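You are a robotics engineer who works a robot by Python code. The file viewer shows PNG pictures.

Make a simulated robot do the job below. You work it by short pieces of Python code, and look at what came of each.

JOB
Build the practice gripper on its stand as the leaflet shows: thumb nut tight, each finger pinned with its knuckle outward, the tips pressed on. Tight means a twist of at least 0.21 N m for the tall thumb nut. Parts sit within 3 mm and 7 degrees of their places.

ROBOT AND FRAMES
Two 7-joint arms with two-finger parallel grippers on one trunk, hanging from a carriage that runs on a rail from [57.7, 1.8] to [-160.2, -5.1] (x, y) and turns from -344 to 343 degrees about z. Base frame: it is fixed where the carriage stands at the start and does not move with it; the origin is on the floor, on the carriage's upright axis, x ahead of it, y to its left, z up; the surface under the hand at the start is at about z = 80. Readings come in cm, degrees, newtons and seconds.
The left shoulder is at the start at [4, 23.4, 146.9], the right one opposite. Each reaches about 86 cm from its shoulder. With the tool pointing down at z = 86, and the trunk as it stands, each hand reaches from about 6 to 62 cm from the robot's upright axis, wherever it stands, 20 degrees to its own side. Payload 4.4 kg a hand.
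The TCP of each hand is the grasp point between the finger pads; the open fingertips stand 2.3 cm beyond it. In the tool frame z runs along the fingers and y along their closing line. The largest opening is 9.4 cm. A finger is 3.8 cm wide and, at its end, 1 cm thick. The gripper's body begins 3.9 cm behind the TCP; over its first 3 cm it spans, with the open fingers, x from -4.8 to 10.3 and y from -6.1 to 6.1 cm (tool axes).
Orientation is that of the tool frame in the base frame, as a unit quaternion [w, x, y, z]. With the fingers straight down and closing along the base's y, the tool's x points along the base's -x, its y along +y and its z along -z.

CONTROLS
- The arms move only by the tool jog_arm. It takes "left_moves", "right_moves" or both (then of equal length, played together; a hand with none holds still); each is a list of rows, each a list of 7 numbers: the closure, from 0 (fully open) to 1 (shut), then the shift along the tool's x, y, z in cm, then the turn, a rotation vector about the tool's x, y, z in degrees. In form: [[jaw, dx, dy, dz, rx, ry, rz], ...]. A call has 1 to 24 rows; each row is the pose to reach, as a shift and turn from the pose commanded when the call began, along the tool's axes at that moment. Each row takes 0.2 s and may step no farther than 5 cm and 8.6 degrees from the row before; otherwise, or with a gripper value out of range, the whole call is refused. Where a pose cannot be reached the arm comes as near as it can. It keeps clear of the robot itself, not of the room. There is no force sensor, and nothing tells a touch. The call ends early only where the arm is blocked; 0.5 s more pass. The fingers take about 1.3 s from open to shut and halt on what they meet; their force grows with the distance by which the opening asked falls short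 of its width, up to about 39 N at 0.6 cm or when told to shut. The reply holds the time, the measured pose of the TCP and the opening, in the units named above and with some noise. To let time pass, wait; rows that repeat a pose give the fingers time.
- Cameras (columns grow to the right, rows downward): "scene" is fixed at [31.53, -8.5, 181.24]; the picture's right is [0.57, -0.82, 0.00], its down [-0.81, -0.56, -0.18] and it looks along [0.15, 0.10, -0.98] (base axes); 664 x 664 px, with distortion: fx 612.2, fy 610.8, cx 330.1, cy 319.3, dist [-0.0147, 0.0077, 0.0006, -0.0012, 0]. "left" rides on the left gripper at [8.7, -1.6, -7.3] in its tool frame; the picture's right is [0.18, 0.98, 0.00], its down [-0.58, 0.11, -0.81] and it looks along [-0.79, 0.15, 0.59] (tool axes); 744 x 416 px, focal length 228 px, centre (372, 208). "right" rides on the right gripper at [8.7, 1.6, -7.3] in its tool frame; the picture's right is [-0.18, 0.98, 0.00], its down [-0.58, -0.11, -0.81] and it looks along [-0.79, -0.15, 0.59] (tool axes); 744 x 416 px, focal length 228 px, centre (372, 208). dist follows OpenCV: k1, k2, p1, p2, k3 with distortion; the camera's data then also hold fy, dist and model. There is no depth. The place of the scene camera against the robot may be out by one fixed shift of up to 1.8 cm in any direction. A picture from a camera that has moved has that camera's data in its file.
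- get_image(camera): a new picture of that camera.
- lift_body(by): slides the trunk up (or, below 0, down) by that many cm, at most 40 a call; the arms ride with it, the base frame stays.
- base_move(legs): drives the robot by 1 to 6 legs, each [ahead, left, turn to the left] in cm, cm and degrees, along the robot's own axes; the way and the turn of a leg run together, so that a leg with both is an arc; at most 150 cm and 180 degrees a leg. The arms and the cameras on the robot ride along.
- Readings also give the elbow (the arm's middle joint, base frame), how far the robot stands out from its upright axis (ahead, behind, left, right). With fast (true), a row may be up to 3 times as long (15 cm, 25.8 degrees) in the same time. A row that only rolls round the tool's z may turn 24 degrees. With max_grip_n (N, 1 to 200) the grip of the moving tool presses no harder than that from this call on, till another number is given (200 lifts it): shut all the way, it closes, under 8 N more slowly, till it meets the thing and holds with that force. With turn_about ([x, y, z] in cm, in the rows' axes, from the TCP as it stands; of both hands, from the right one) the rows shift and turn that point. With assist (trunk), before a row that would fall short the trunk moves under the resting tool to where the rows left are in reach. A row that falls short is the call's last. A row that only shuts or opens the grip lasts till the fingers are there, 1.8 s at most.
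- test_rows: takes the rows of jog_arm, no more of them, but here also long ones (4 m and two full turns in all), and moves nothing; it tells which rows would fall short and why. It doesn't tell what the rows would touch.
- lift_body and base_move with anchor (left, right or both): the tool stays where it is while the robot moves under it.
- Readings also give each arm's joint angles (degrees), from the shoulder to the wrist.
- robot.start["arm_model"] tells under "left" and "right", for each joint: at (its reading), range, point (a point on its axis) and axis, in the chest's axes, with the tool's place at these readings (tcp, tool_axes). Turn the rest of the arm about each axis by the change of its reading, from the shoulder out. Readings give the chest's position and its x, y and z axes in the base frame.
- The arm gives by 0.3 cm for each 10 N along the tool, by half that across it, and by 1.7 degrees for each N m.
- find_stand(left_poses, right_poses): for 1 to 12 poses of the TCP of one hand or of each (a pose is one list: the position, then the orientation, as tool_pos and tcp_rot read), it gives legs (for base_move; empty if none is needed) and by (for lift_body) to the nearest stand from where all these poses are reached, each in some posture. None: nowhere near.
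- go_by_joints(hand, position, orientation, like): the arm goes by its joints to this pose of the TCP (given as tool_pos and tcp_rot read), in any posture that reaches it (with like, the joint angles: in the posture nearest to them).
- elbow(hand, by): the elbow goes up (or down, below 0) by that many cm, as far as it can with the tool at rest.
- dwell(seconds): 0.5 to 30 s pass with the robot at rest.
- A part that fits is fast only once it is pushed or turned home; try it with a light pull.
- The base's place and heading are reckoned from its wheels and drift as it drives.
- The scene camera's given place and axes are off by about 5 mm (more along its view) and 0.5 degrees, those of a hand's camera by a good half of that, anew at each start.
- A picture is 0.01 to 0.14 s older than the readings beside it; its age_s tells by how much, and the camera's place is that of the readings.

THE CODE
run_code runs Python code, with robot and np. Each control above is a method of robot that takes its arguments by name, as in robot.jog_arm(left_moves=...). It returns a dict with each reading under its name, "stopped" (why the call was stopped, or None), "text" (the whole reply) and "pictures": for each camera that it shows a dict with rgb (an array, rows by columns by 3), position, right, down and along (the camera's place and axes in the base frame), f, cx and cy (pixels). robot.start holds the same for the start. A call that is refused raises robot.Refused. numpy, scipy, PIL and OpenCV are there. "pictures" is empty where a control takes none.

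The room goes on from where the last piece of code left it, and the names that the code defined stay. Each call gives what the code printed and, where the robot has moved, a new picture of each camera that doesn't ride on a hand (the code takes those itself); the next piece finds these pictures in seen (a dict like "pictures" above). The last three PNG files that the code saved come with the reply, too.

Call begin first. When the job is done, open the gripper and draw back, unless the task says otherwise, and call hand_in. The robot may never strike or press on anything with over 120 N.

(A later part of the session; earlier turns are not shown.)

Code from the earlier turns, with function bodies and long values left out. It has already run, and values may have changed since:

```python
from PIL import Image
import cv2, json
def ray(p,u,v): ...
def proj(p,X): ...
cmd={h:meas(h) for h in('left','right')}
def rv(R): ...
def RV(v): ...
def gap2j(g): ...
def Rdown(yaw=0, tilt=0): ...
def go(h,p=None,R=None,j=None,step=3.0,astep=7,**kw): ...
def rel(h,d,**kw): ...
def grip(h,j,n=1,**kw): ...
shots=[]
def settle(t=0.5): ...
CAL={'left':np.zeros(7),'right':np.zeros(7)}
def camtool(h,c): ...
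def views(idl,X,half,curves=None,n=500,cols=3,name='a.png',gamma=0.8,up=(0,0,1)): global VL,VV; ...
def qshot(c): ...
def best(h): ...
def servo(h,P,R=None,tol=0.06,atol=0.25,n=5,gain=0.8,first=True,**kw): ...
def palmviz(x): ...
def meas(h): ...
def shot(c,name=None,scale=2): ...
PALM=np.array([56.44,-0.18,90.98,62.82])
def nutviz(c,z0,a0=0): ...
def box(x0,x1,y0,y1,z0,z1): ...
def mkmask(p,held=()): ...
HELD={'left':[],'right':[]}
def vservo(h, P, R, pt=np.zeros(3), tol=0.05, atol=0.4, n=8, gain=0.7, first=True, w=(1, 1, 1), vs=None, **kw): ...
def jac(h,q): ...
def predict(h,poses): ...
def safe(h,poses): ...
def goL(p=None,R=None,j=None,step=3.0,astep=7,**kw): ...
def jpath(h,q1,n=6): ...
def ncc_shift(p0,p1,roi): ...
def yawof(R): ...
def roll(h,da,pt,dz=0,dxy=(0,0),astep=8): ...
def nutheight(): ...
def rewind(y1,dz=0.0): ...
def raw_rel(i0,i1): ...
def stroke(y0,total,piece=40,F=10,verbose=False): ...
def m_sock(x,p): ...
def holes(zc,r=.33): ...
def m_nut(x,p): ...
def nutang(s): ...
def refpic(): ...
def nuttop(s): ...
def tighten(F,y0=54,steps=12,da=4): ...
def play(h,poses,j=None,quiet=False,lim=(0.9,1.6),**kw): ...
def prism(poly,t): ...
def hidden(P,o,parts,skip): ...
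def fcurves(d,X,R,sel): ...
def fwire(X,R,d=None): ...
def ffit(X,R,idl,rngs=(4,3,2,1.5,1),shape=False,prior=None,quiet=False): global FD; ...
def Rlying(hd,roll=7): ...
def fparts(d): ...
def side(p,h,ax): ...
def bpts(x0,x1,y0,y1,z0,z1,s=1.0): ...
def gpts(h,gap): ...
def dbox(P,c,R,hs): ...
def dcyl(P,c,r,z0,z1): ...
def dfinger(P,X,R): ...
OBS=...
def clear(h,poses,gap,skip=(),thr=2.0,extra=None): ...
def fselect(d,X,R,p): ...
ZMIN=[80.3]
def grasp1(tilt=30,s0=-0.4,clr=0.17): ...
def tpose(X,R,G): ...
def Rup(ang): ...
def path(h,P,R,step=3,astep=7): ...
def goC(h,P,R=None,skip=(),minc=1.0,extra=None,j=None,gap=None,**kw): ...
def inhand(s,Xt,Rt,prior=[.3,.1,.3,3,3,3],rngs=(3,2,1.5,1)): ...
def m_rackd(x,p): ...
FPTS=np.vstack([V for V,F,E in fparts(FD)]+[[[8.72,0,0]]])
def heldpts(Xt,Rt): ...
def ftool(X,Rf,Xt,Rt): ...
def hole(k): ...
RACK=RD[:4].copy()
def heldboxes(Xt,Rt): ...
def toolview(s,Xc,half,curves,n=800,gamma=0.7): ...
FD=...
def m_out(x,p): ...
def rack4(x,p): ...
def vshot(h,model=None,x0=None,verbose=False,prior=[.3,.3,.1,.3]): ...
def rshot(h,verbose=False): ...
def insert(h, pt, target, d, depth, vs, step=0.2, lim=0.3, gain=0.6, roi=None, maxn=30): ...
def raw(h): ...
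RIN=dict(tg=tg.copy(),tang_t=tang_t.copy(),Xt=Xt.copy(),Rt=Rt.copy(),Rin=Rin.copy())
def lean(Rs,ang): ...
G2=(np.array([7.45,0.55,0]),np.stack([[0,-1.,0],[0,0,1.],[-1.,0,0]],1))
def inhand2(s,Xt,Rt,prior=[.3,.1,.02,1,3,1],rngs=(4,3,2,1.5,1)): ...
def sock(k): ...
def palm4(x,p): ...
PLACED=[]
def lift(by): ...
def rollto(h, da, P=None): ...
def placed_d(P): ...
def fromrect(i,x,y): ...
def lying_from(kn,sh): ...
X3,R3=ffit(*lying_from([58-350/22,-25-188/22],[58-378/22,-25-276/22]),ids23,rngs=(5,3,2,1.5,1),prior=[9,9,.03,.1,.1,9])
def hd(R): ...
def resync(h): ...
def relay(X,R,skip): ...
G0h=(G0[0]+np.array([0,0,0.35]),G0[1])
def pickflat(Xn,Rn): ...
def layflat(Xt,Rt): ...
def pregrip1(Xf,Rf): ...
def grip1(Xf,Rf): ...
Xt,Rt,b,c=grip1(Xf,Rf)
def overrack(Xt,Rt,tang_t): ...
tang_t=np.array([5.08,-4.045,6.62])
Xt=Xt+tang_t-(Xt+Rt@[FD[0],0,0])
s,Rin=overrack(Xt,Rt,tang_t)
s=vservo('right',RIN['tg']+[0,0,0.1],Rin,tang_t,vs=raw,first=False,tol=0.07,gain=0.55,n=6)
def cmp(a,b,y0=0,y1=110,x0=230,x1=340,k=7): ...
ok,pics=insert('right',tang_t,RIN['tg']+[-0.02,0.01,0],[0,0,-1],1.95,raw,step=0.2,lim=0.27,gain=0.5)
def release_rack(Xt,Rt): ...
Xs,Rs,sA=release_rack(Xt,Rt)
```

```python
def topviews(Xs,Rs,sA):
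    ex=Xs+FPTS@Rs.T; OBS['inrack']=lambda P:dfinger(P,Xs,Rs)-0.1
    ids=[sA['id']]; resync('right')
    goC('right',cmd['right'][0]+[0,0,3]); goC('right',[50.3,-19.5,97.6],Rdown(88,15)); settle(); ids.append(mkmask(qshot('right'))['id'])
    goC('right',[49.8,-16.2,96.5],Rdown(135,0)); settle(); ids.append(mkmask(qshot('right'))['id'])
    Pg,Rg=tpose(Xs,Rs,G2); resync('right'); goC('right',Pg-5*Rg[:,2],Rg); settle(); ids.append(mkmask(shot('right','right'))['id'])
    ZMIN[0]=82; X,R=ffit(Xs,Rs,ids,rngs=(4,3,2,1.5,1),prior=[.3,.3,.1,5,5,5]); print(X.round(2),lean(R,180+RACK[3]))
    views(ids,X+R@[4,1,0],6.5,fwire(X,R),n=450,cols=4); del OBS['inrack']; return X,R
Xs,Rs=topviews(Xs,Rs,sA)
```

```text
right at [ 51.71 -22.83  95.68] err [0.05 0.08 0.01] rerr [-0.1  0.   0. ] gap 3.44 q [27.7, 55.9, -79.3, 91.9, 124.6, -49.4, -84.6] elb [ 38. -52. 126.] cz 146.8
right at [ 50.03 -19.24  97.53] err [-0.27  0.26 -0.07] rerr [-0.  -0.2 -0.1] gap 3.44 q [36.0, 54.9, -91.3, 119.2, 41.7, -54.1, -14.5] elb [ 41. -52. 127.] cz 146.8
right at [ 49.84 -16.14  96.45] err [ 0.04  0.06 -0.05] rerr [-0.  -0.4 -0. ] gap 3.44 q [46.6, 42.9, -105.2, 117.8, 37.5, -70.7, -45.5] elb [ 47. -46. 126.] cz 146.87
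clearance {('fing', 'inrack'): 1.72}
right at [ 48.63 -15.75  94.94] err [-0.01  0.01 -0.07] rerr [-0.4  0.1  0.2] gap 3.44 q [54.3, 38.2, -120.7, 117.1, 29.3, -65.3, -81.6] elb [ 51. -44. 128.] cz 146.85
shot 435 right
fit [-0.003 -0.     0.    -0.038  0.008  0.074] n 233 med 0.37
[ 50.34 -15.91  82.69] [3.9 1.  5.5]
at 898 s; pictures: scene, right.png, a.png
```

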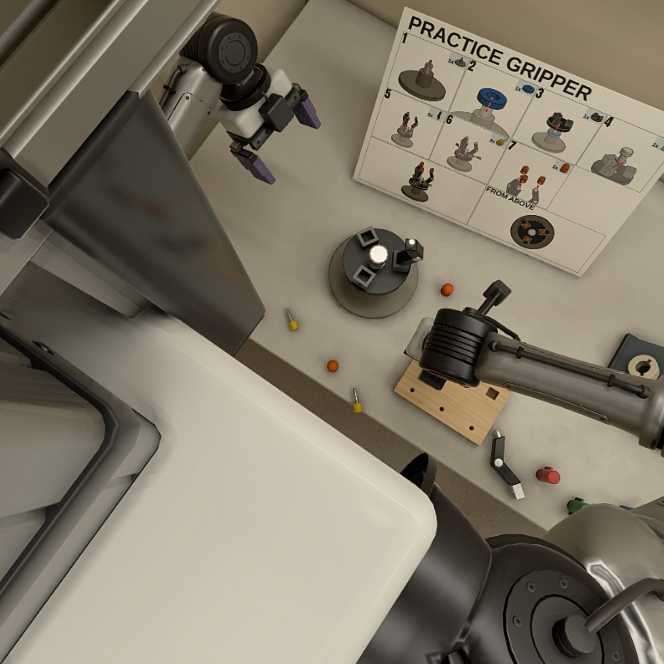

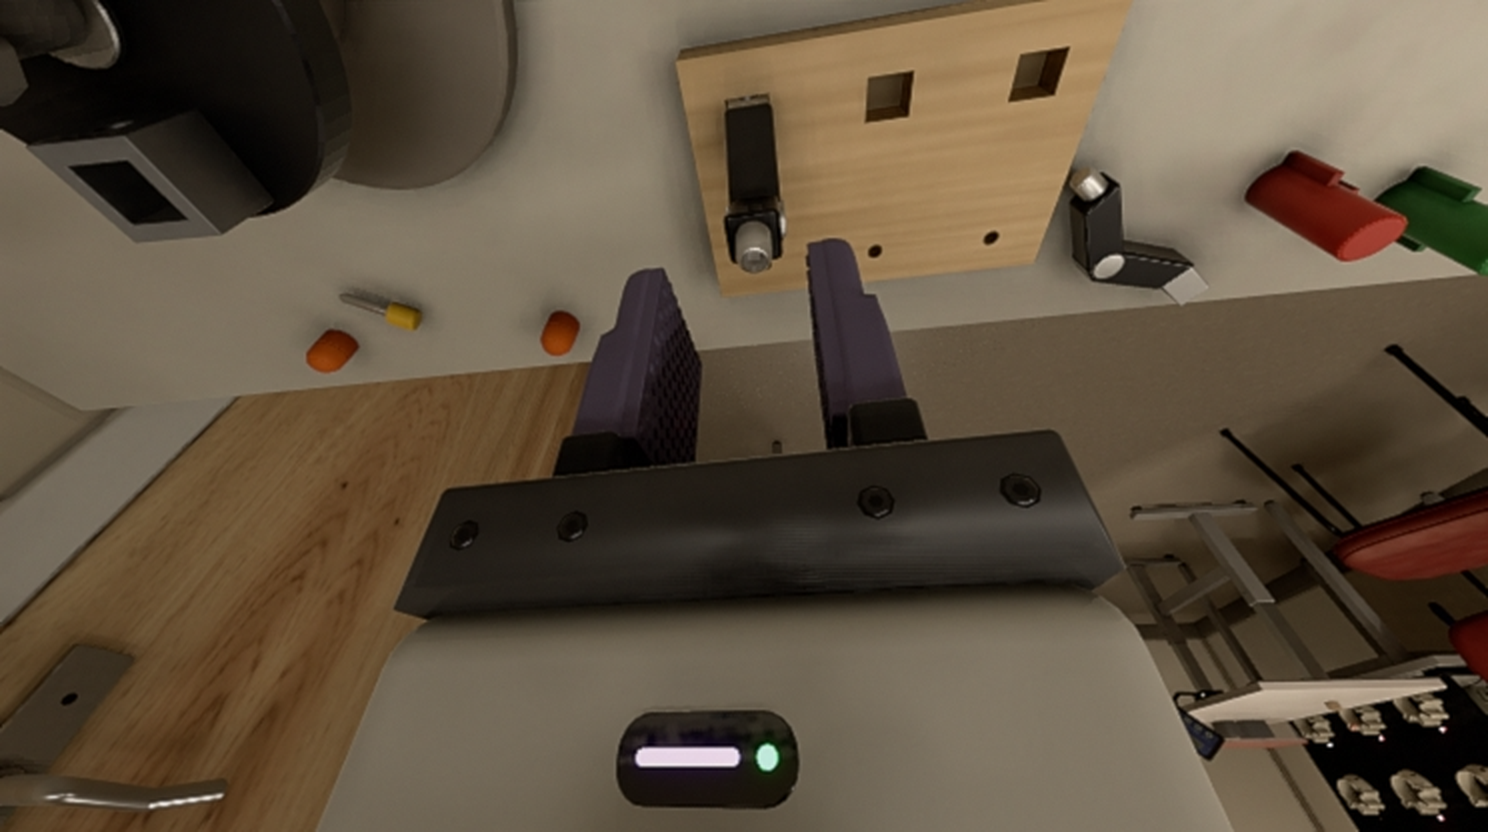

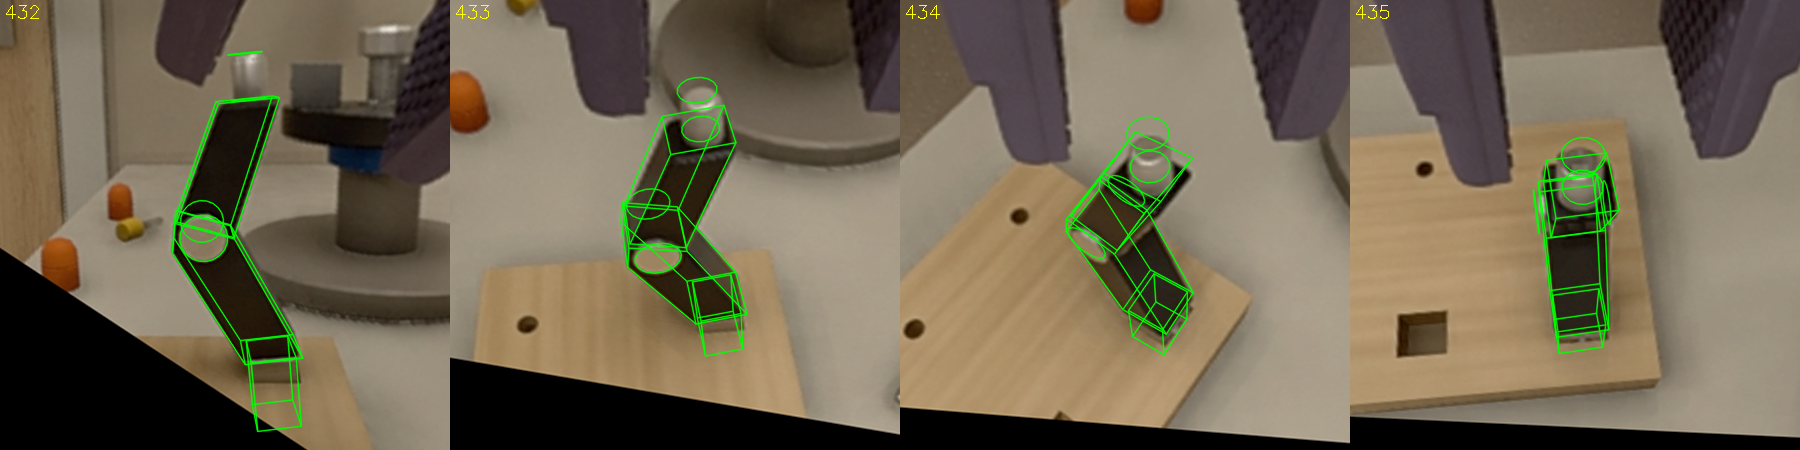

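```python
def topgrip(Xs,Rs):
    ang=180+RACK[3]; L=lean(Rs,ang); Rs=Rup(ang)@RV([L[0]*0.4,L[1]*0.7,L[2]]); Pg,Rg=tpose(Xs,Rs,G2); print('grip',Pg.round(2),Rg[:,2].round(3),yawof(Rg))
    resync('right'); servo('right',Pg-3*Rg[:,2],Rg,tol=0.15,n=1,step=1); servo('right',Pg,Rg,tol=0.08,step=0.8,n=3); a=mkmask(qshot('right'))
    grip('right',1.0,max_grip_n=8); settle(); grip('right',1.0,n=2,max_grip_n=200); settle(); b=mkmask(qshot('right'))
    go('right',cmd['right'][0]-1.8*Rg[:,2],step=0.3,quiet=True); rel('right',[0,0,4.6],step=1.5); settle(); c=mkmask(shot('right','right'))
    return a,b,c
a,b,c=topgrip(Xs,Rs)
ZMIN[0]=0; Xt0,Rt0=G2[1].T@(-G2[0]),G2[1].T
Xt,Rt=inhand2(c,Xt0,Rt0); r1=mkmask(shots[360]); Xb,Rb=inhand2(r1,Xt0,Rt0)
print('tang',(Xt+Rt@[FD[0],0,0]).round(2),'f1',(Xb+Rb@[FD[0],0,0]).round(2))
cmp(c,r1,40,240,300,440,5)
```

```text
grip [ 49.08 -15.89  90.05] [ 0.096 -0.008 -0.995] -176.50480756531886
right servo 1 at [ 48.76 -15.92  92.86] res [0.03 0.06 0.17] [ 0.1  0.  -0.1] gap 3.44 q [52.3, 37.4, -120.5, 113.5, 27.9, -63.7, -80.5] elb [ 50. -43. 126.]
right servo 0 at [ 49.04 -15.93  90.02] res [0.03 0.04 0.03] [-0.   0.1 -0.1] gap 3.44 q [50.1, 35.7, -120.6, 108.0, 26.9, -60.4, -81.0] elb [ 50. -42. 125.]
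right at [ 48.99 -15.95  90.03] err [-0.09 -0.06 -0.02] rerr [ 0.5  0.3 -0.1] gap 1.65 q [50.1, 35.9, -120.5, 108.0, 27.3, -59.8, -81.2] elb [ 50. -42. 125.] cz 146.85
right at [ 48.94 -15.95  90.02] err [-0.14 -0.07 -0.03] rerr [ 0.5 -0.  -0.2] gap 1.62 q [49.9, 36.0, -120.4, 108.1, 26.8, -59.9, -80.9] elb [ 50. -43. 125.] cz 146.85
right at [ 48.86 -16.02  96.33] err [-0.05 -0.15 -0.12] rerr [ 0.3  0.1 -0.1] gap 1.62 q [55.8, 39.4, -120.6, 119.5, 29.9, -66.5, -79.9] elb [ 51. -44. 129.] cz 146.89
shot 438 right
in-hand change [ 0.1  -0.01  0.   -0.32 -0.5   0.01] med 0.1
in-hand change [ 0.02  0.04 -0.   -0.92  2.97  0.15] med 0.09
tang [ 0.63 -0.    9.68] f1 [0.69 0.07 9.68]
at 910 s; pictures: scene, right.png, a.png
```

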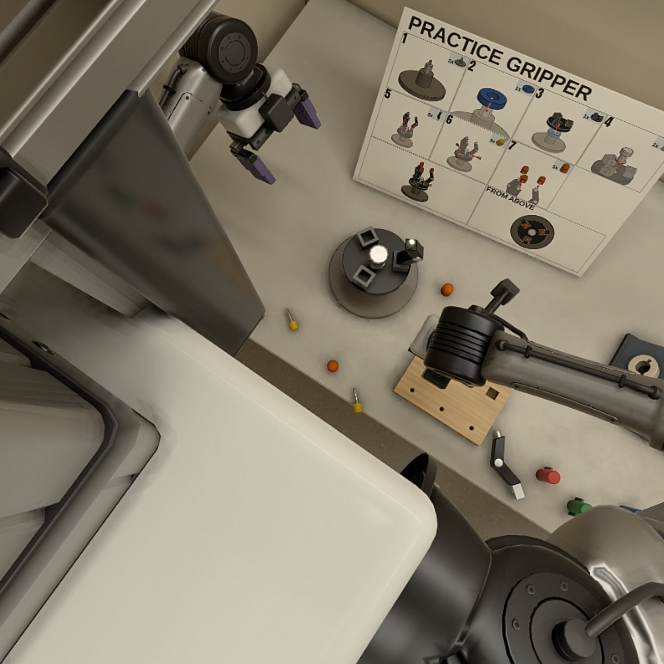

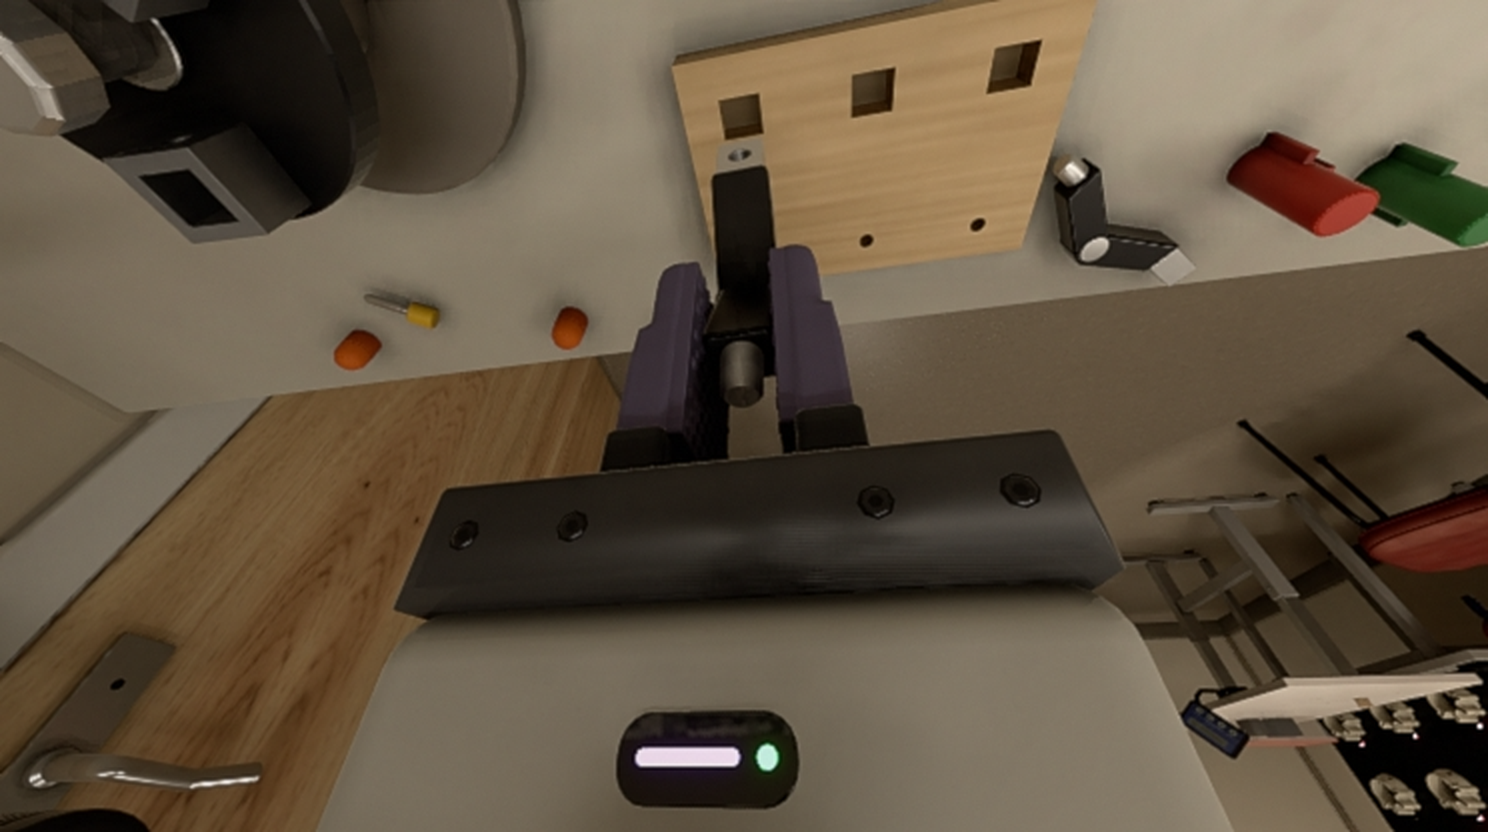

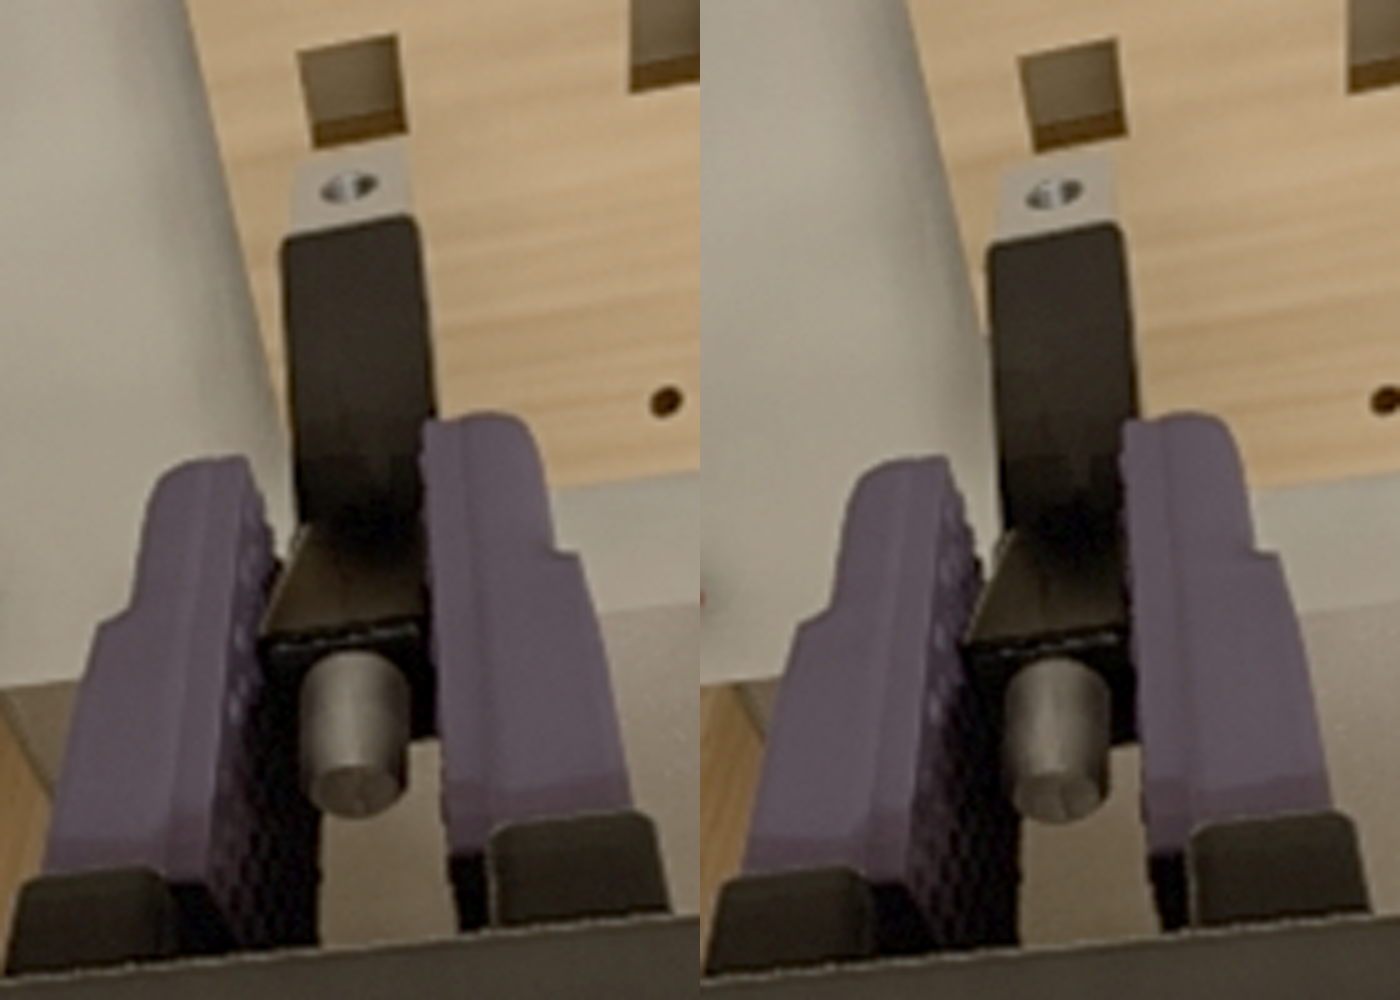

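```python
S,ang=sock(2)
for i in range(371,394):
    x=shots[i]
    if x.get('cam')=='right' and 'dv' in x:
        P,R=x['T']; t=(P[2]-S[2]); q=R.T@(S-P); k=(9.93-q[2])/(R.T@[0,0,-1])[2]; print(i,(q+k*(R.T@[0,0,-1])).round(2),'depth',round(k,2),rv(Rdown(ang).T@R).round(1),x['gap'])
for ref in(360,):
    print('ncc',ncc_shift(shots[ref],c,(355,82,390,120)) if False else '')
```

```text
371 [0.49 0.06 9.93] depth -0.4 [ 0.3  0.9 -0. ] 1.63
372 [0.49 0.07 9.93] depth -0.1 [ 0.4  1.  -0.1] 1.63
373 [0.49 0.07 9.93] depth 0.11 [ 0.4  0.9 -0.2] 1.63
374 [0.5  0.03 9.93] depth 0.24 [ 0.3  0.9 -0.1] 1.63
375 [0.5  0.03 9.93] depth 0.49 [ 0.4  0.9 -0.1] 1.63
376 [0.49 0.02 9.93] depth 0.72 [ 0.4  1.  -0.2] 1.63
377 [0.56 0.02 9.93] depth 0.9 [ 0.4  1.  -0.2] 1.63
378 [0.49 0.02 9.93] depth 1.03 [ 0.4  0.9 -0.3] 1.63
379 [0.48 0.02 9.93] depth 1.17 [ 0.4  1.  -0. ] 1.63
380 [0.49 0.02 9.93] depth 1.33 [ 0.4  0.9 -0. ] 1.63
381 [0.48 0.01 9.93] depth 1.51 [ 0.4  0.9 -0. ] 1.63
382 [0.48 0.01 9.93] depth 1.66 [ 0.4  1.  -0. ] 1.63
383 [0.48 0.02 9.93] depth 1.93 [ 0.2  0.6 -0. ] 1.63
384 [0.48 0.02 9.93] depth 2.12 [ 0.3  0.6 -0. ] 1.63
385 [0.48 0.02 9.93] depth 2.11 [ 0.5  0.6 -0. ] 1.63
386 [0.48 0.02 9.93] depth 2.11 [ 0.4  0.5 -0. ] 1.63
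388 [0.36 0.15 9.93] depth -3.12 [ 0.6  1.  -0.1] 3.21
ncc 
at 910 s; pictures: none, as the robot has not moved
```

```python
def tangcorr(c):
    d=ncc_shift(shots[360],c,(356,80,386,92)); d2=ncc_shift(shots[360],c,(358,160,386,205)); k=camtool('right',CAL['right'])
    T0=np.array([0.49+0.66,0.02,9.93-2.2]); uv=proj(k,T0[None])[0]; o,r=ray(k,uv[0]+d[0],uv[1]+d[1]); T1=o+r*(T0[2]-o[2])/r[2]
    print('shift px',d,d2,'-> cm',(T1-T0).round(3)); return np.array([0.49,0.02,9.93])+(T1-T0)
tang_t=tangcorr(c); print(tang_t)
Rt=RV([0.0,-0.3,0])@G2[1].T; Xt=tang_t-Rt@[FD[0],0,0]
def oversock(k,Xt,Rt,tang_t,via=()):
    S,ang=sock(k); Rin=Rdown(ang)@RV([0.25,0.6,0]); hp=heldpts(Xt,Rt); resync('right'); HELD['right']=heldboxes(Xt,Rt)
    goC('right',cmd['right'][0]*[1,1,0]+[0,0,104.5],extra=hp)
    for P,R in via: goC('right',P,R,extra=hp)
    goC('right',S+[0,0,3.2]-Rin@tang_t,Rin,extra=hp,skip=('stand',)); resync('right')
    s=vservo('right',S+[0,0,0.5],Rin,tang_t,tol=0.06,gain=0.6,step=0.7)
    P,R=s['T']; views([s['id']],S+[0,0,1],5,palmviz([*PALM[:3],0,0,PALM[3]])+fwire(P+R@Xt,R@Rt)[:12],n=900,gamma=0.6)
    return s,Rin
S,ang=sock(1); s,Rin=oversock(1,Xt,Rt,tang_t,via=[([49,-4,104.5],Rdown(ang))])
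```

```text
Traceback (most recent call last):
  File "code114", line 6, in <module>
    tang_t=tangcorr(c); print(tang_t)
  File "code114", line 4, in tangcorr
    T0=np.array([0.49+0.66,0.02,9.93-2.2]); uv=proj(k,T0[None])[0]; o,r=ray(k,uv[0]+d[0],uv[1]+d[1]); T1=o+r*(T0[2]-o[2])/r[2]
                                                                              ~~^^^
IndexError: invalid index to scalar variable.
at 910 s; pictures: none, as the robot has not moved
```

```python
def tangcorr(c):
    d=ncc_shift(shots[360],c,(356,80,386,92)); d2=ncc_shift(shots[360],c,(358,160,386,205)); k=camtool('right',CAL['right'])
    T0=np.array([0.49+0.66,0.02,9.93-2.2]); uv=np.ravel(proj(k,T0)); o,r=ray(k,uv[0]+d[0],uv[1]+d[1]); T1=o+r*(T0[2]-o[2])/r[2]
    print('shift px',d,d2,'-> cm',(T1-T0).round(3)); return np.array([0.49,0.02,9.93])+(T1-T0)
tang_t=tangcorr(c); print(tang_t); assert np.linalg.norm(tang_t-[.49,.02,9.93])<0.25
Rt=RV([0.0,-0.3,0])@G2[1].T; Xt=tang_t-Rt@[FD[0],0,0]
def oversock(k,Xt,Rt,tang_t,via=()):
    S,ang=sock(k); Rin=Rdown(ang)@RV([0.25,0.6,0]); hp=heldpts(Xt,Rt); resync('right'); HELD['right']=heldboxes(Xt,Rt)
    goC('right',cmd['right'][0]*[1,1,0]+[0,0,104.5],extra=hp)
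    for P,R in via: goC('right',P,R,extra=hp)
    goC('right',S+[0,0,3.2]-Rin@tang_t,Rin,extra=hp,skip=('stand',)); resync('right')
    s=vservo('right',S+[0,0,0.5],Rin,tang_t,tol=0.06,gain=0.6,step=0.7)
    P,R=s['T']; views([s['id']],S+[0,0,1],5,palmviz(np.array([*PALM[:3],0,0,PALM[3]]))+fwire(P+R@Xt,R@Rt)[:12],n=900,gamma=0.6)
    return s,Rin
S,ang=sock(1); s,Rin=oversock(1,Xt,Rt,tang_t,via=[([49,-4,104.5],Rdown(ang))])
```

```text
shift px [-1.16 -1.38  0.98] [-0.44 -1.36  0.97] -> cm [ 0.1   -0.057  0.   ]
[ 0.5901308  -0.03686313  9.93      ]
right at [ 48.79 -15.86 104.62] err [-0.05  0.12  0.12] rerr [-0.   0.1 -0. ] gap 1.62 q [62.8, 42.9, -118.2, 132.5, 36.2, -74.8, -79.2] elb [ 52. -46. 132.] cz 146.89
right at [ 49.05  -3.74 104.56] err [0.05 0.26 0.06] rerr [-0.2 -0.3 -0.1] gap 1.62 q [59.5, 23.1, -110.2, 122.4, 48.2, -81.2, -71.2] elb [ 57. -34. 128.] cz 146.89
right at [ 52.08  -0.2  104.14] err [-0.07  0.02  0.04] rerr [-0.2  0.  -0.1] gap 1.62 q [60.3, 18.1, -107.9, 114.8, 51.7, -79.9, -74.4] elb [ 58. -31. 128.] cz 146.89
right vservo 4 shot 445 res [-0.03 -0.04  0.02] [0.1 0.1 0. ] corr [-0.08 -0.08 -0.07  0.12] q [58.2, 17.7, -109.2, 111.0, 49.5, -77.2, -75.8] elb [ 57. -31. 127.]
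at 918 s; pictures: scene, a.png
```

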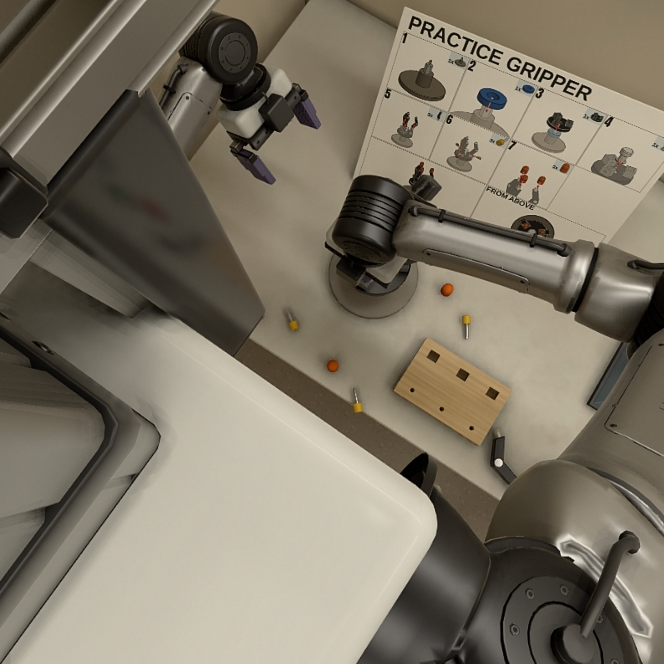

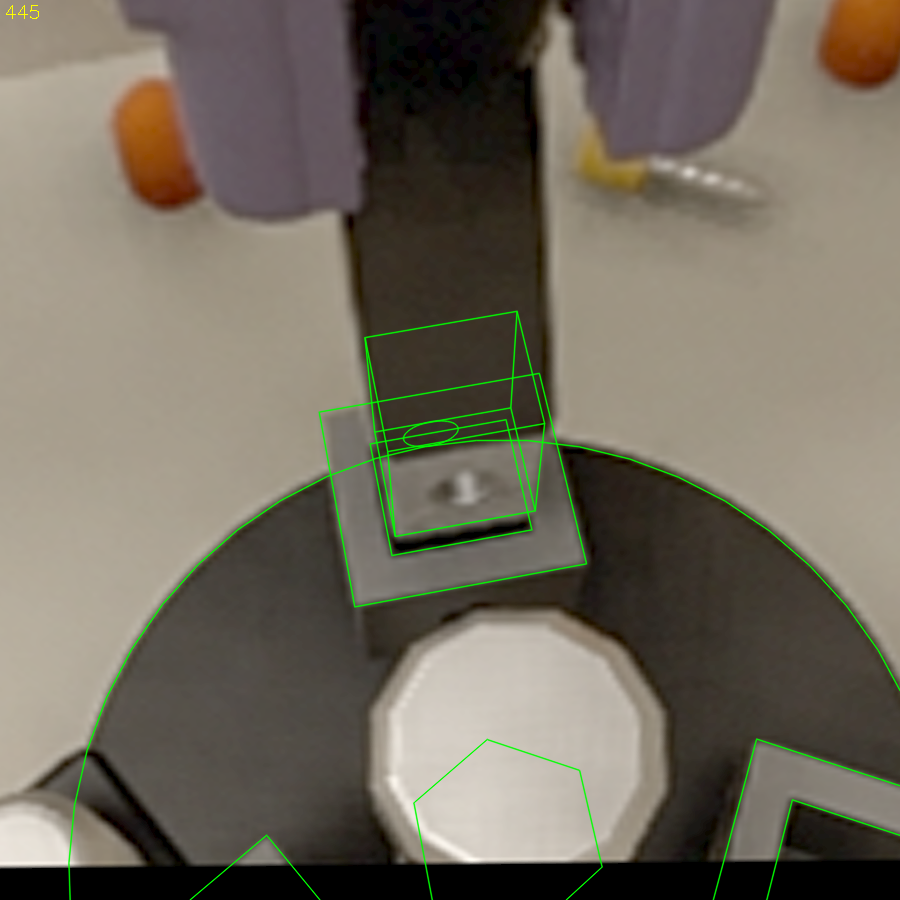

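```python
ok,pics=insert('right',tang_t,S,[0,0,-1],2.5,vshot,step=0.2,lim=0.3,gain=0.5)
cmp(pics[-1],shots[386],40,140,320,420,7)
```

```text
447 depth -0.32 side [ 0.07 -0.03  0.  ] lag 0.09 corr [-0.03 -0.02 -0.11  0.06] 
448 depth -0.2 side [0.02 0.06 0.  ] lag 0.15 corr [-0.13  0.   -0.09  0.19] 
449 depth 0.02 side [-0.14  0.07  0.  ] lag 0.09 corr [-0.05 -0.08 -0.06  0.13] 
450 depth 0.27 side [-0.04 -0.    0.  ] lag 0.05 corr [-0.07  0.01 -0.07  0.14] 
451 depth 0.5 side [-0.06  0.02  0.  ] lag 0.04 corr [-0.09  0.05 -0.09  0.03] 
452 depth 0.69 side [-0.05  0.02  0.  ] lag 0.08 corr [-0.07 -0.01 -0.11  0.01] 
453 depth 0.77 side [-0.04  0.02  0.  ] lag 0.11 corr [-0.02 -0.01 -0.03 -0.  ] 
454 depth 1.04 side [-0.04  0.08  0.  ] lag 0.08 corr [-0.06  0.02 -0.07  0.07] 
455 depth 1.25 side [-0.04  0.05  0.  ] lag 0.02 corr [-0.07 -0.03 -0.01  0.05] 
456 depth 1.35 side [-0.04  0.04  0.  ] lag 0.16 corr [-0.11 -0.07 -0.05  0.05] 
457 depth 1.55 side [-0.04  0.02  0.  ] lag 0.15 corr [-0.06 -0.02 -0.04  0.11] 
458 depth 1.56 side [-0.04  0.02  0.  ] lag 0.31 corr [-0.09  0.01 -0.02  0.09] 
contact
at 930 s; pictures: scene, a.png
```

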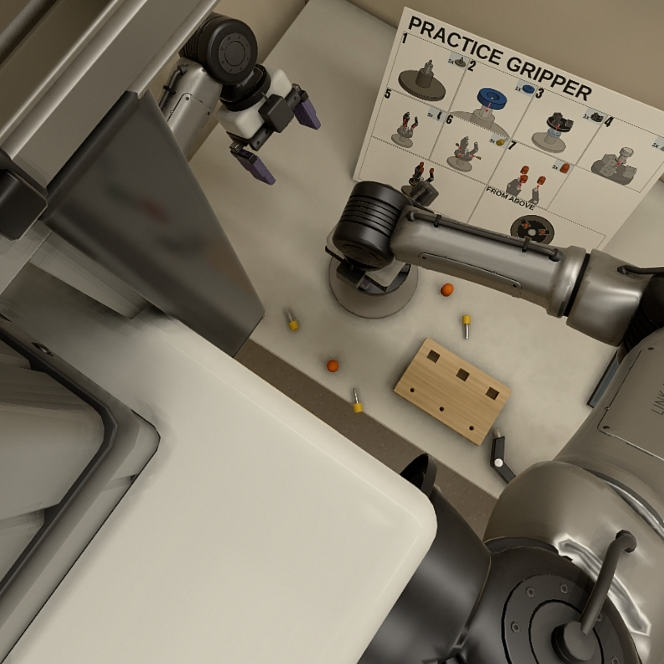

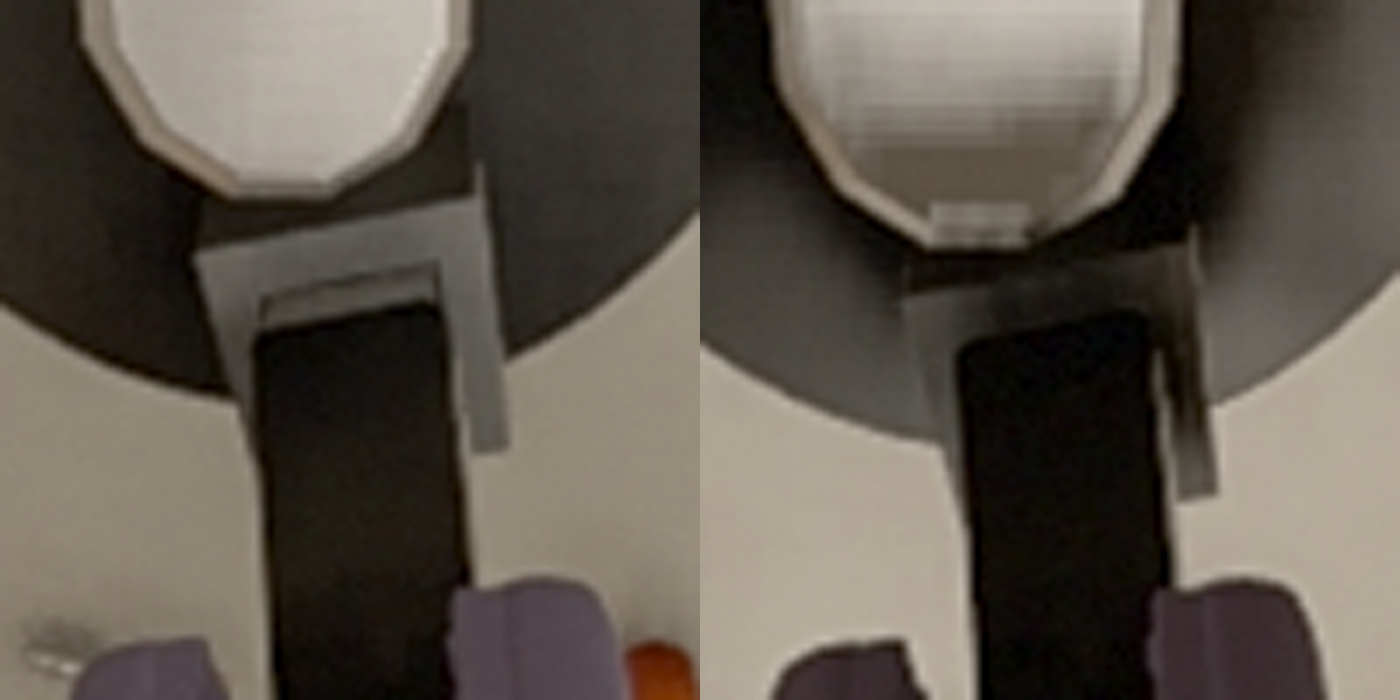

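```python
P,R=pics[-1]['T0']; print('cmd-meas',(cmd['right'][0]-P).round(2),rv(cmd['right'][1]@R.T).round(2),' at start',(pics[0]['cmd'][0]-pics[0]['T0'][0]).round(2), 'tilt',rv(Rdown(ang).T@pics[-1]['T'][1]).round(1))
ok,pics2=insert('right',tang_t,S+[-0.04,0.02,0],[0,0,-1],2.3,vshot,step=0.15,lim=0.28,gain=0.0,roi=(358,160,386,205),maxn=6)
cmp(pics2[-1],shots[386],40,140,320,420,7)
```

```text
cmd-meas [ 0.03 -0.17 -0.2 ] [ 0.25 -0.5   0.1 ]  at start [-0.08 -0.06  0.11] tilt [-0.   0.1  0. ]
460 depth 1.84 side [-0.   -0.02  0.  ] lag -0.08 corr [-0.08 -0.08 -0.06  0.07] [-0.06  0.02  1.  ]
461 depth 2.03 side [-0.    0.01  0.  ] lag -0.12 corr [-0.1  -0.01 -0.06  0.12] [-0.05  0.02  1.  ]
462 depth 2.19 side [-0.   -0.01  0.  ] lag -0.17 corr [-0.13 -0.01 -0.02  0.04] [-0.08  0.04  1.  ]
463 depth 2.25 side [ 0.01 -0.01  0.  ] lag -0.15 corr [-0.07 -0.07 -0.   -0.  ] [-0.08  0.03  0.99]
at 934 s; pictures: scene, a.png
```

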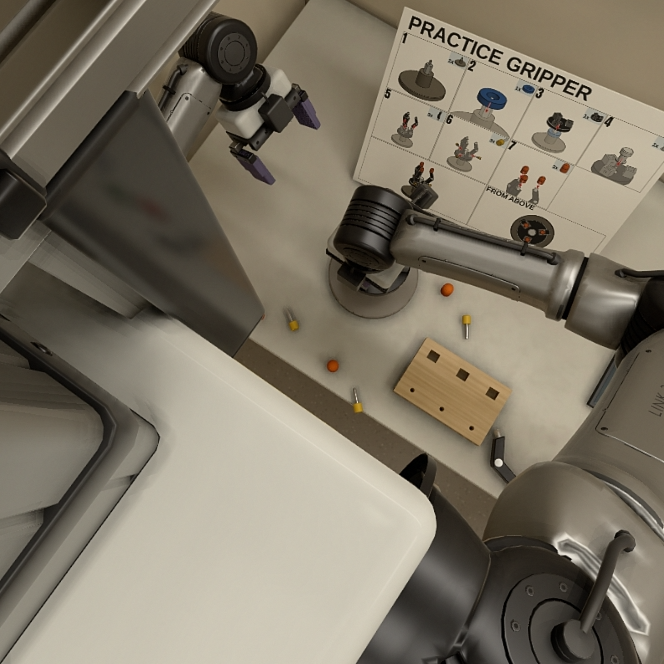

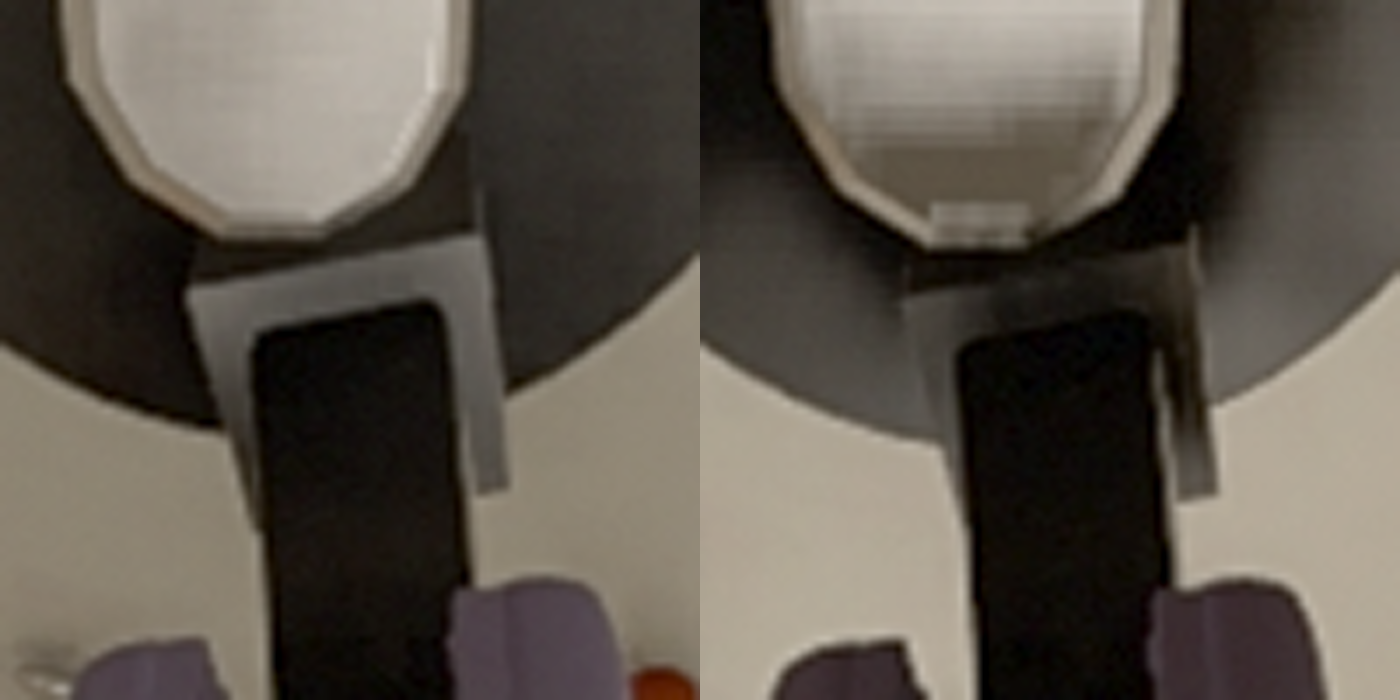

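```python
ok,pics3=insert('right',tang_t,S,[0,0,-1],2.8,vshot,step=0.15,lim=0.25,gain=0.0,roi=(358,160,386,205),maxn=4)
def release_sock(k,up):
    rel('right',[0,0,up],quiet=True); settle(); s=vshot('right'); P,R=s['T']; print('unloaded depth',round(sock(k)[0][2]-(P+R@tang_t)[2],2),'cmd-meas',(cmd['right'][0]-s['T0'][0]).round(2))
    grip('right',gap2j(3.2),n=4,max_grip_n=10); settle(); HELD['right']=[]; PLACED.append(k); resync('right'); rel('right',[0,0,5.5],step=1.0); settle()
    s=mkmask(shot('right','right')); shot('left','left'); return s
if not ok: s=release_sock(1,0.4)
```

```text
465 depth 2.24 side [-0.03  0.01  0.  ] lag 0.18 corr [-0.03 -0.1  -0.02 -0.09] [-0.03 -0.02  1.  ]
466 depth 2.26 side [-0.03  0.01  0.  ] lag 0.3 corr [-0.08 -0.04 -0.01  0.01] [-0.01 -0.01  1.  ]
contact
unloaded depth 2.25 cmd-meas [ 0.08 -0.08  0.03]
right at [52.25 -0.36 98.67] err [-0.07 -0.03 -0.03] rerr [-0.  -0.   0.1] gap 3.2 q [56.1, 17.4, -110.5, 107.2, 47.6, -74.3, -77.4] elb [ 56. -31. 126.] cz 147.02
right at [ 52.35  -0.19 104.29] err [0.07 0.17 0.11] rerr [-0. -0. -0.] gap 3.2 q [60.4, 18.3, -107.6, 114.7, 51.9, -79.8, -75.0] elb [ 58. -32. 128.] cz 147.0
shot 468 right
shot 469 left
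at 941 s; pictures: scene, right.png, left.png
```

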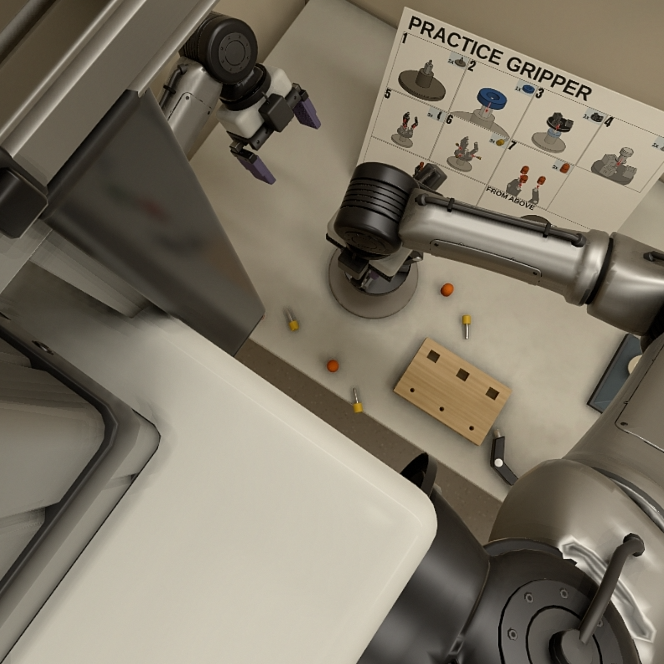

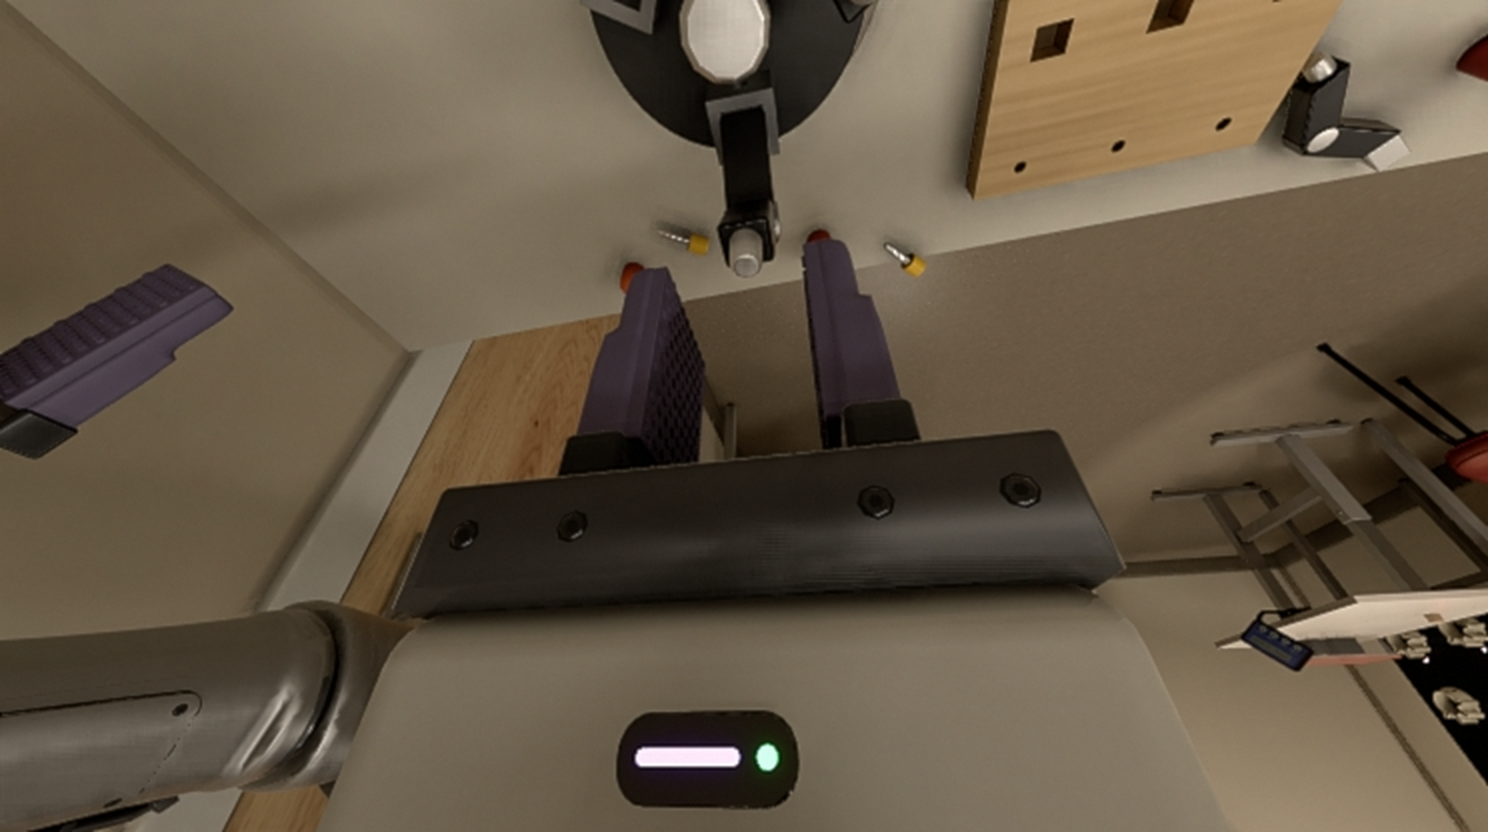

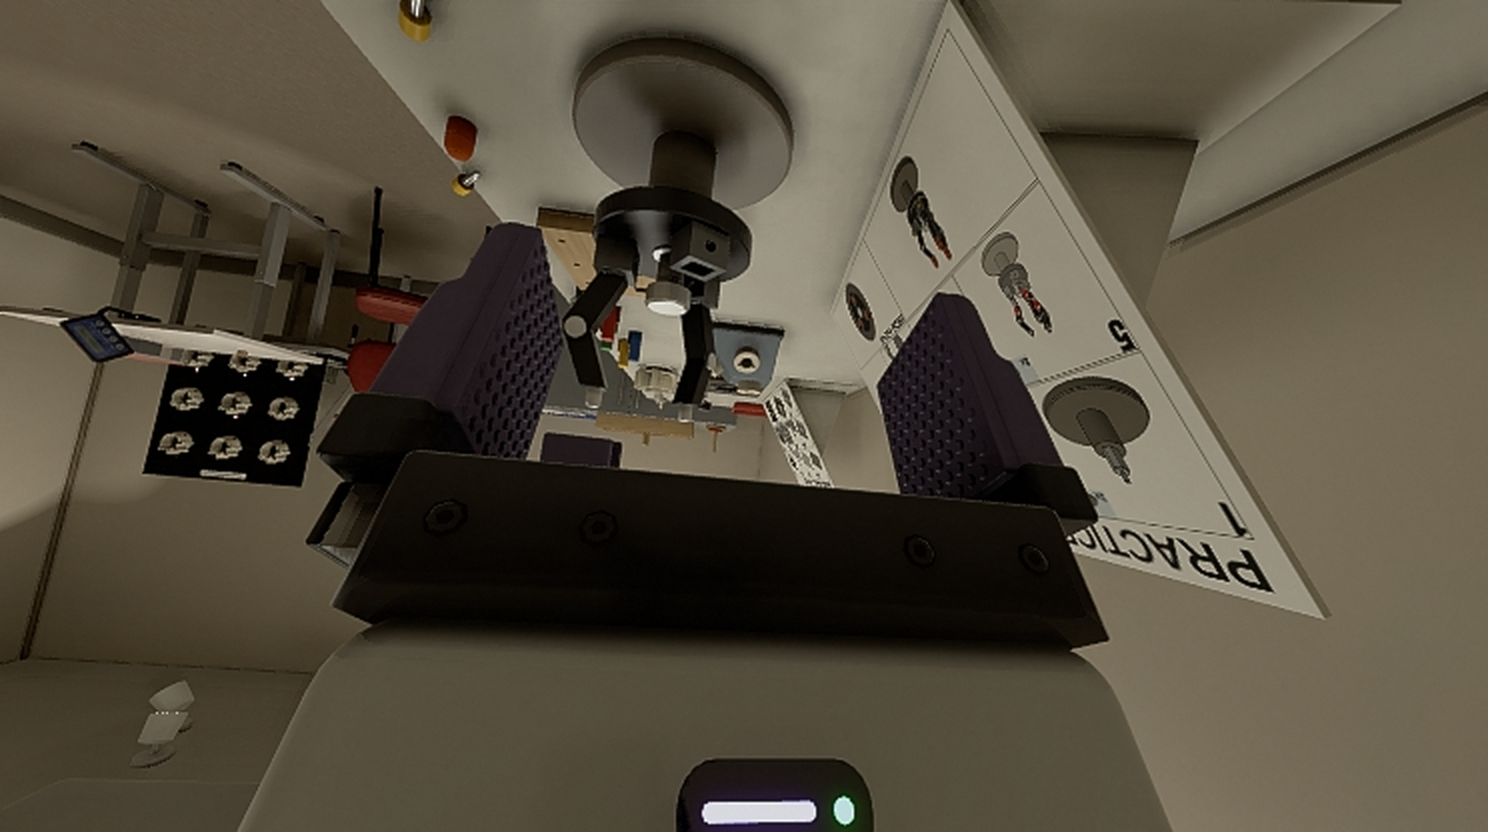

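```python
del OBS['f3']
R=Rlying(hd(R3)[0],0); X=np.r_[X3[:2],80.73]; Pg,Rg=tpose(X,R,G0h); print('grip',Pg.round(2),yawof(Rg),clear('right',[(Pg,Rg)],3.0))
resync('right'); goC('right',cmd['right'][0]+[0,0,1.5]); goC('right',[48,-18,105.5],Rdown(130),j=gap2j(3.0)); goC('right',Pg+[0,0,12],Rg); resync('right')
goC('right',Pg+[0,0,4.5],Rg,minc=0.5); settle(); s=mkmask(shot('right','right')); ZMIN[0]=80.3
Xn,Rn=ffit(X,Rlying(hd(R3)[0],7),[s['id']],rngs=(3,2,1.5,1),prior=[9,9,.003,1,.03,9]); print((Xn-X).round(2),hd(Rn))
views([s['id']],X+R@[3,1,0],7,fwire(Xn,Rn),n=700,name='a.png',up=(1,0,0))
```

```text
grip [ 41.41 -35.74  82.75] 75.0 {('fing', 'table'): 0.6, ('fing', 'pegs'): 0.61, ('body', 'pegs'): 0.65}
right at [ 52.36  -0.15 105.74] err [-0.    0.02 -0.04] rerr [-0.   0.  -0.2] gap 3.2 q [61.5, 18.5, -106.7, 116.5, 53.2, -81.1, -74.3] elb [ 58. -32. 129.] cz 147.0
right at [ 48.03 -17.98 105.49] err [ 0.03  0.02 -0.01] rerr [ 0.1 -0.  -0.2] gap 3.14 q [52.0, 50.6, -103.5, 133.6, 41.9, -78.4, -38.4] elb [ 46. -50. 130.] cz 147.02
right at [ 41.47 -35.78  94.57] err [ 0.06 -0.04 -0.18] rerr [-0.  -0.3  0.1] gap 3.13 q [30.0, 71.7, -98.8, 118.5, 28.7, -49.3, -1.7] elb [ 33. -57. 134.] cz 147.02
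clearance {('fing', 'pegs'): 0.89}
right at [ 41.25 -35.71  87.26] err [-0.15  0.03  0.01] rerr [-0.2  0.2 -0.3] gap 3.13 q [27.6, 63.3, -101.4, 104.9, 26.3, -42.9, 0.8] elb [ 35. -55. 129.] cz 146.98
shot 470 right
fit [ 0.    -0.     0.     0.054 -0.004 -0.008] n 76 med 0.21
[ 0.04  0.07 -0.  ] [51.5  1.   6.2]
at 948 s; pictures: scene, right.png, a.png
```

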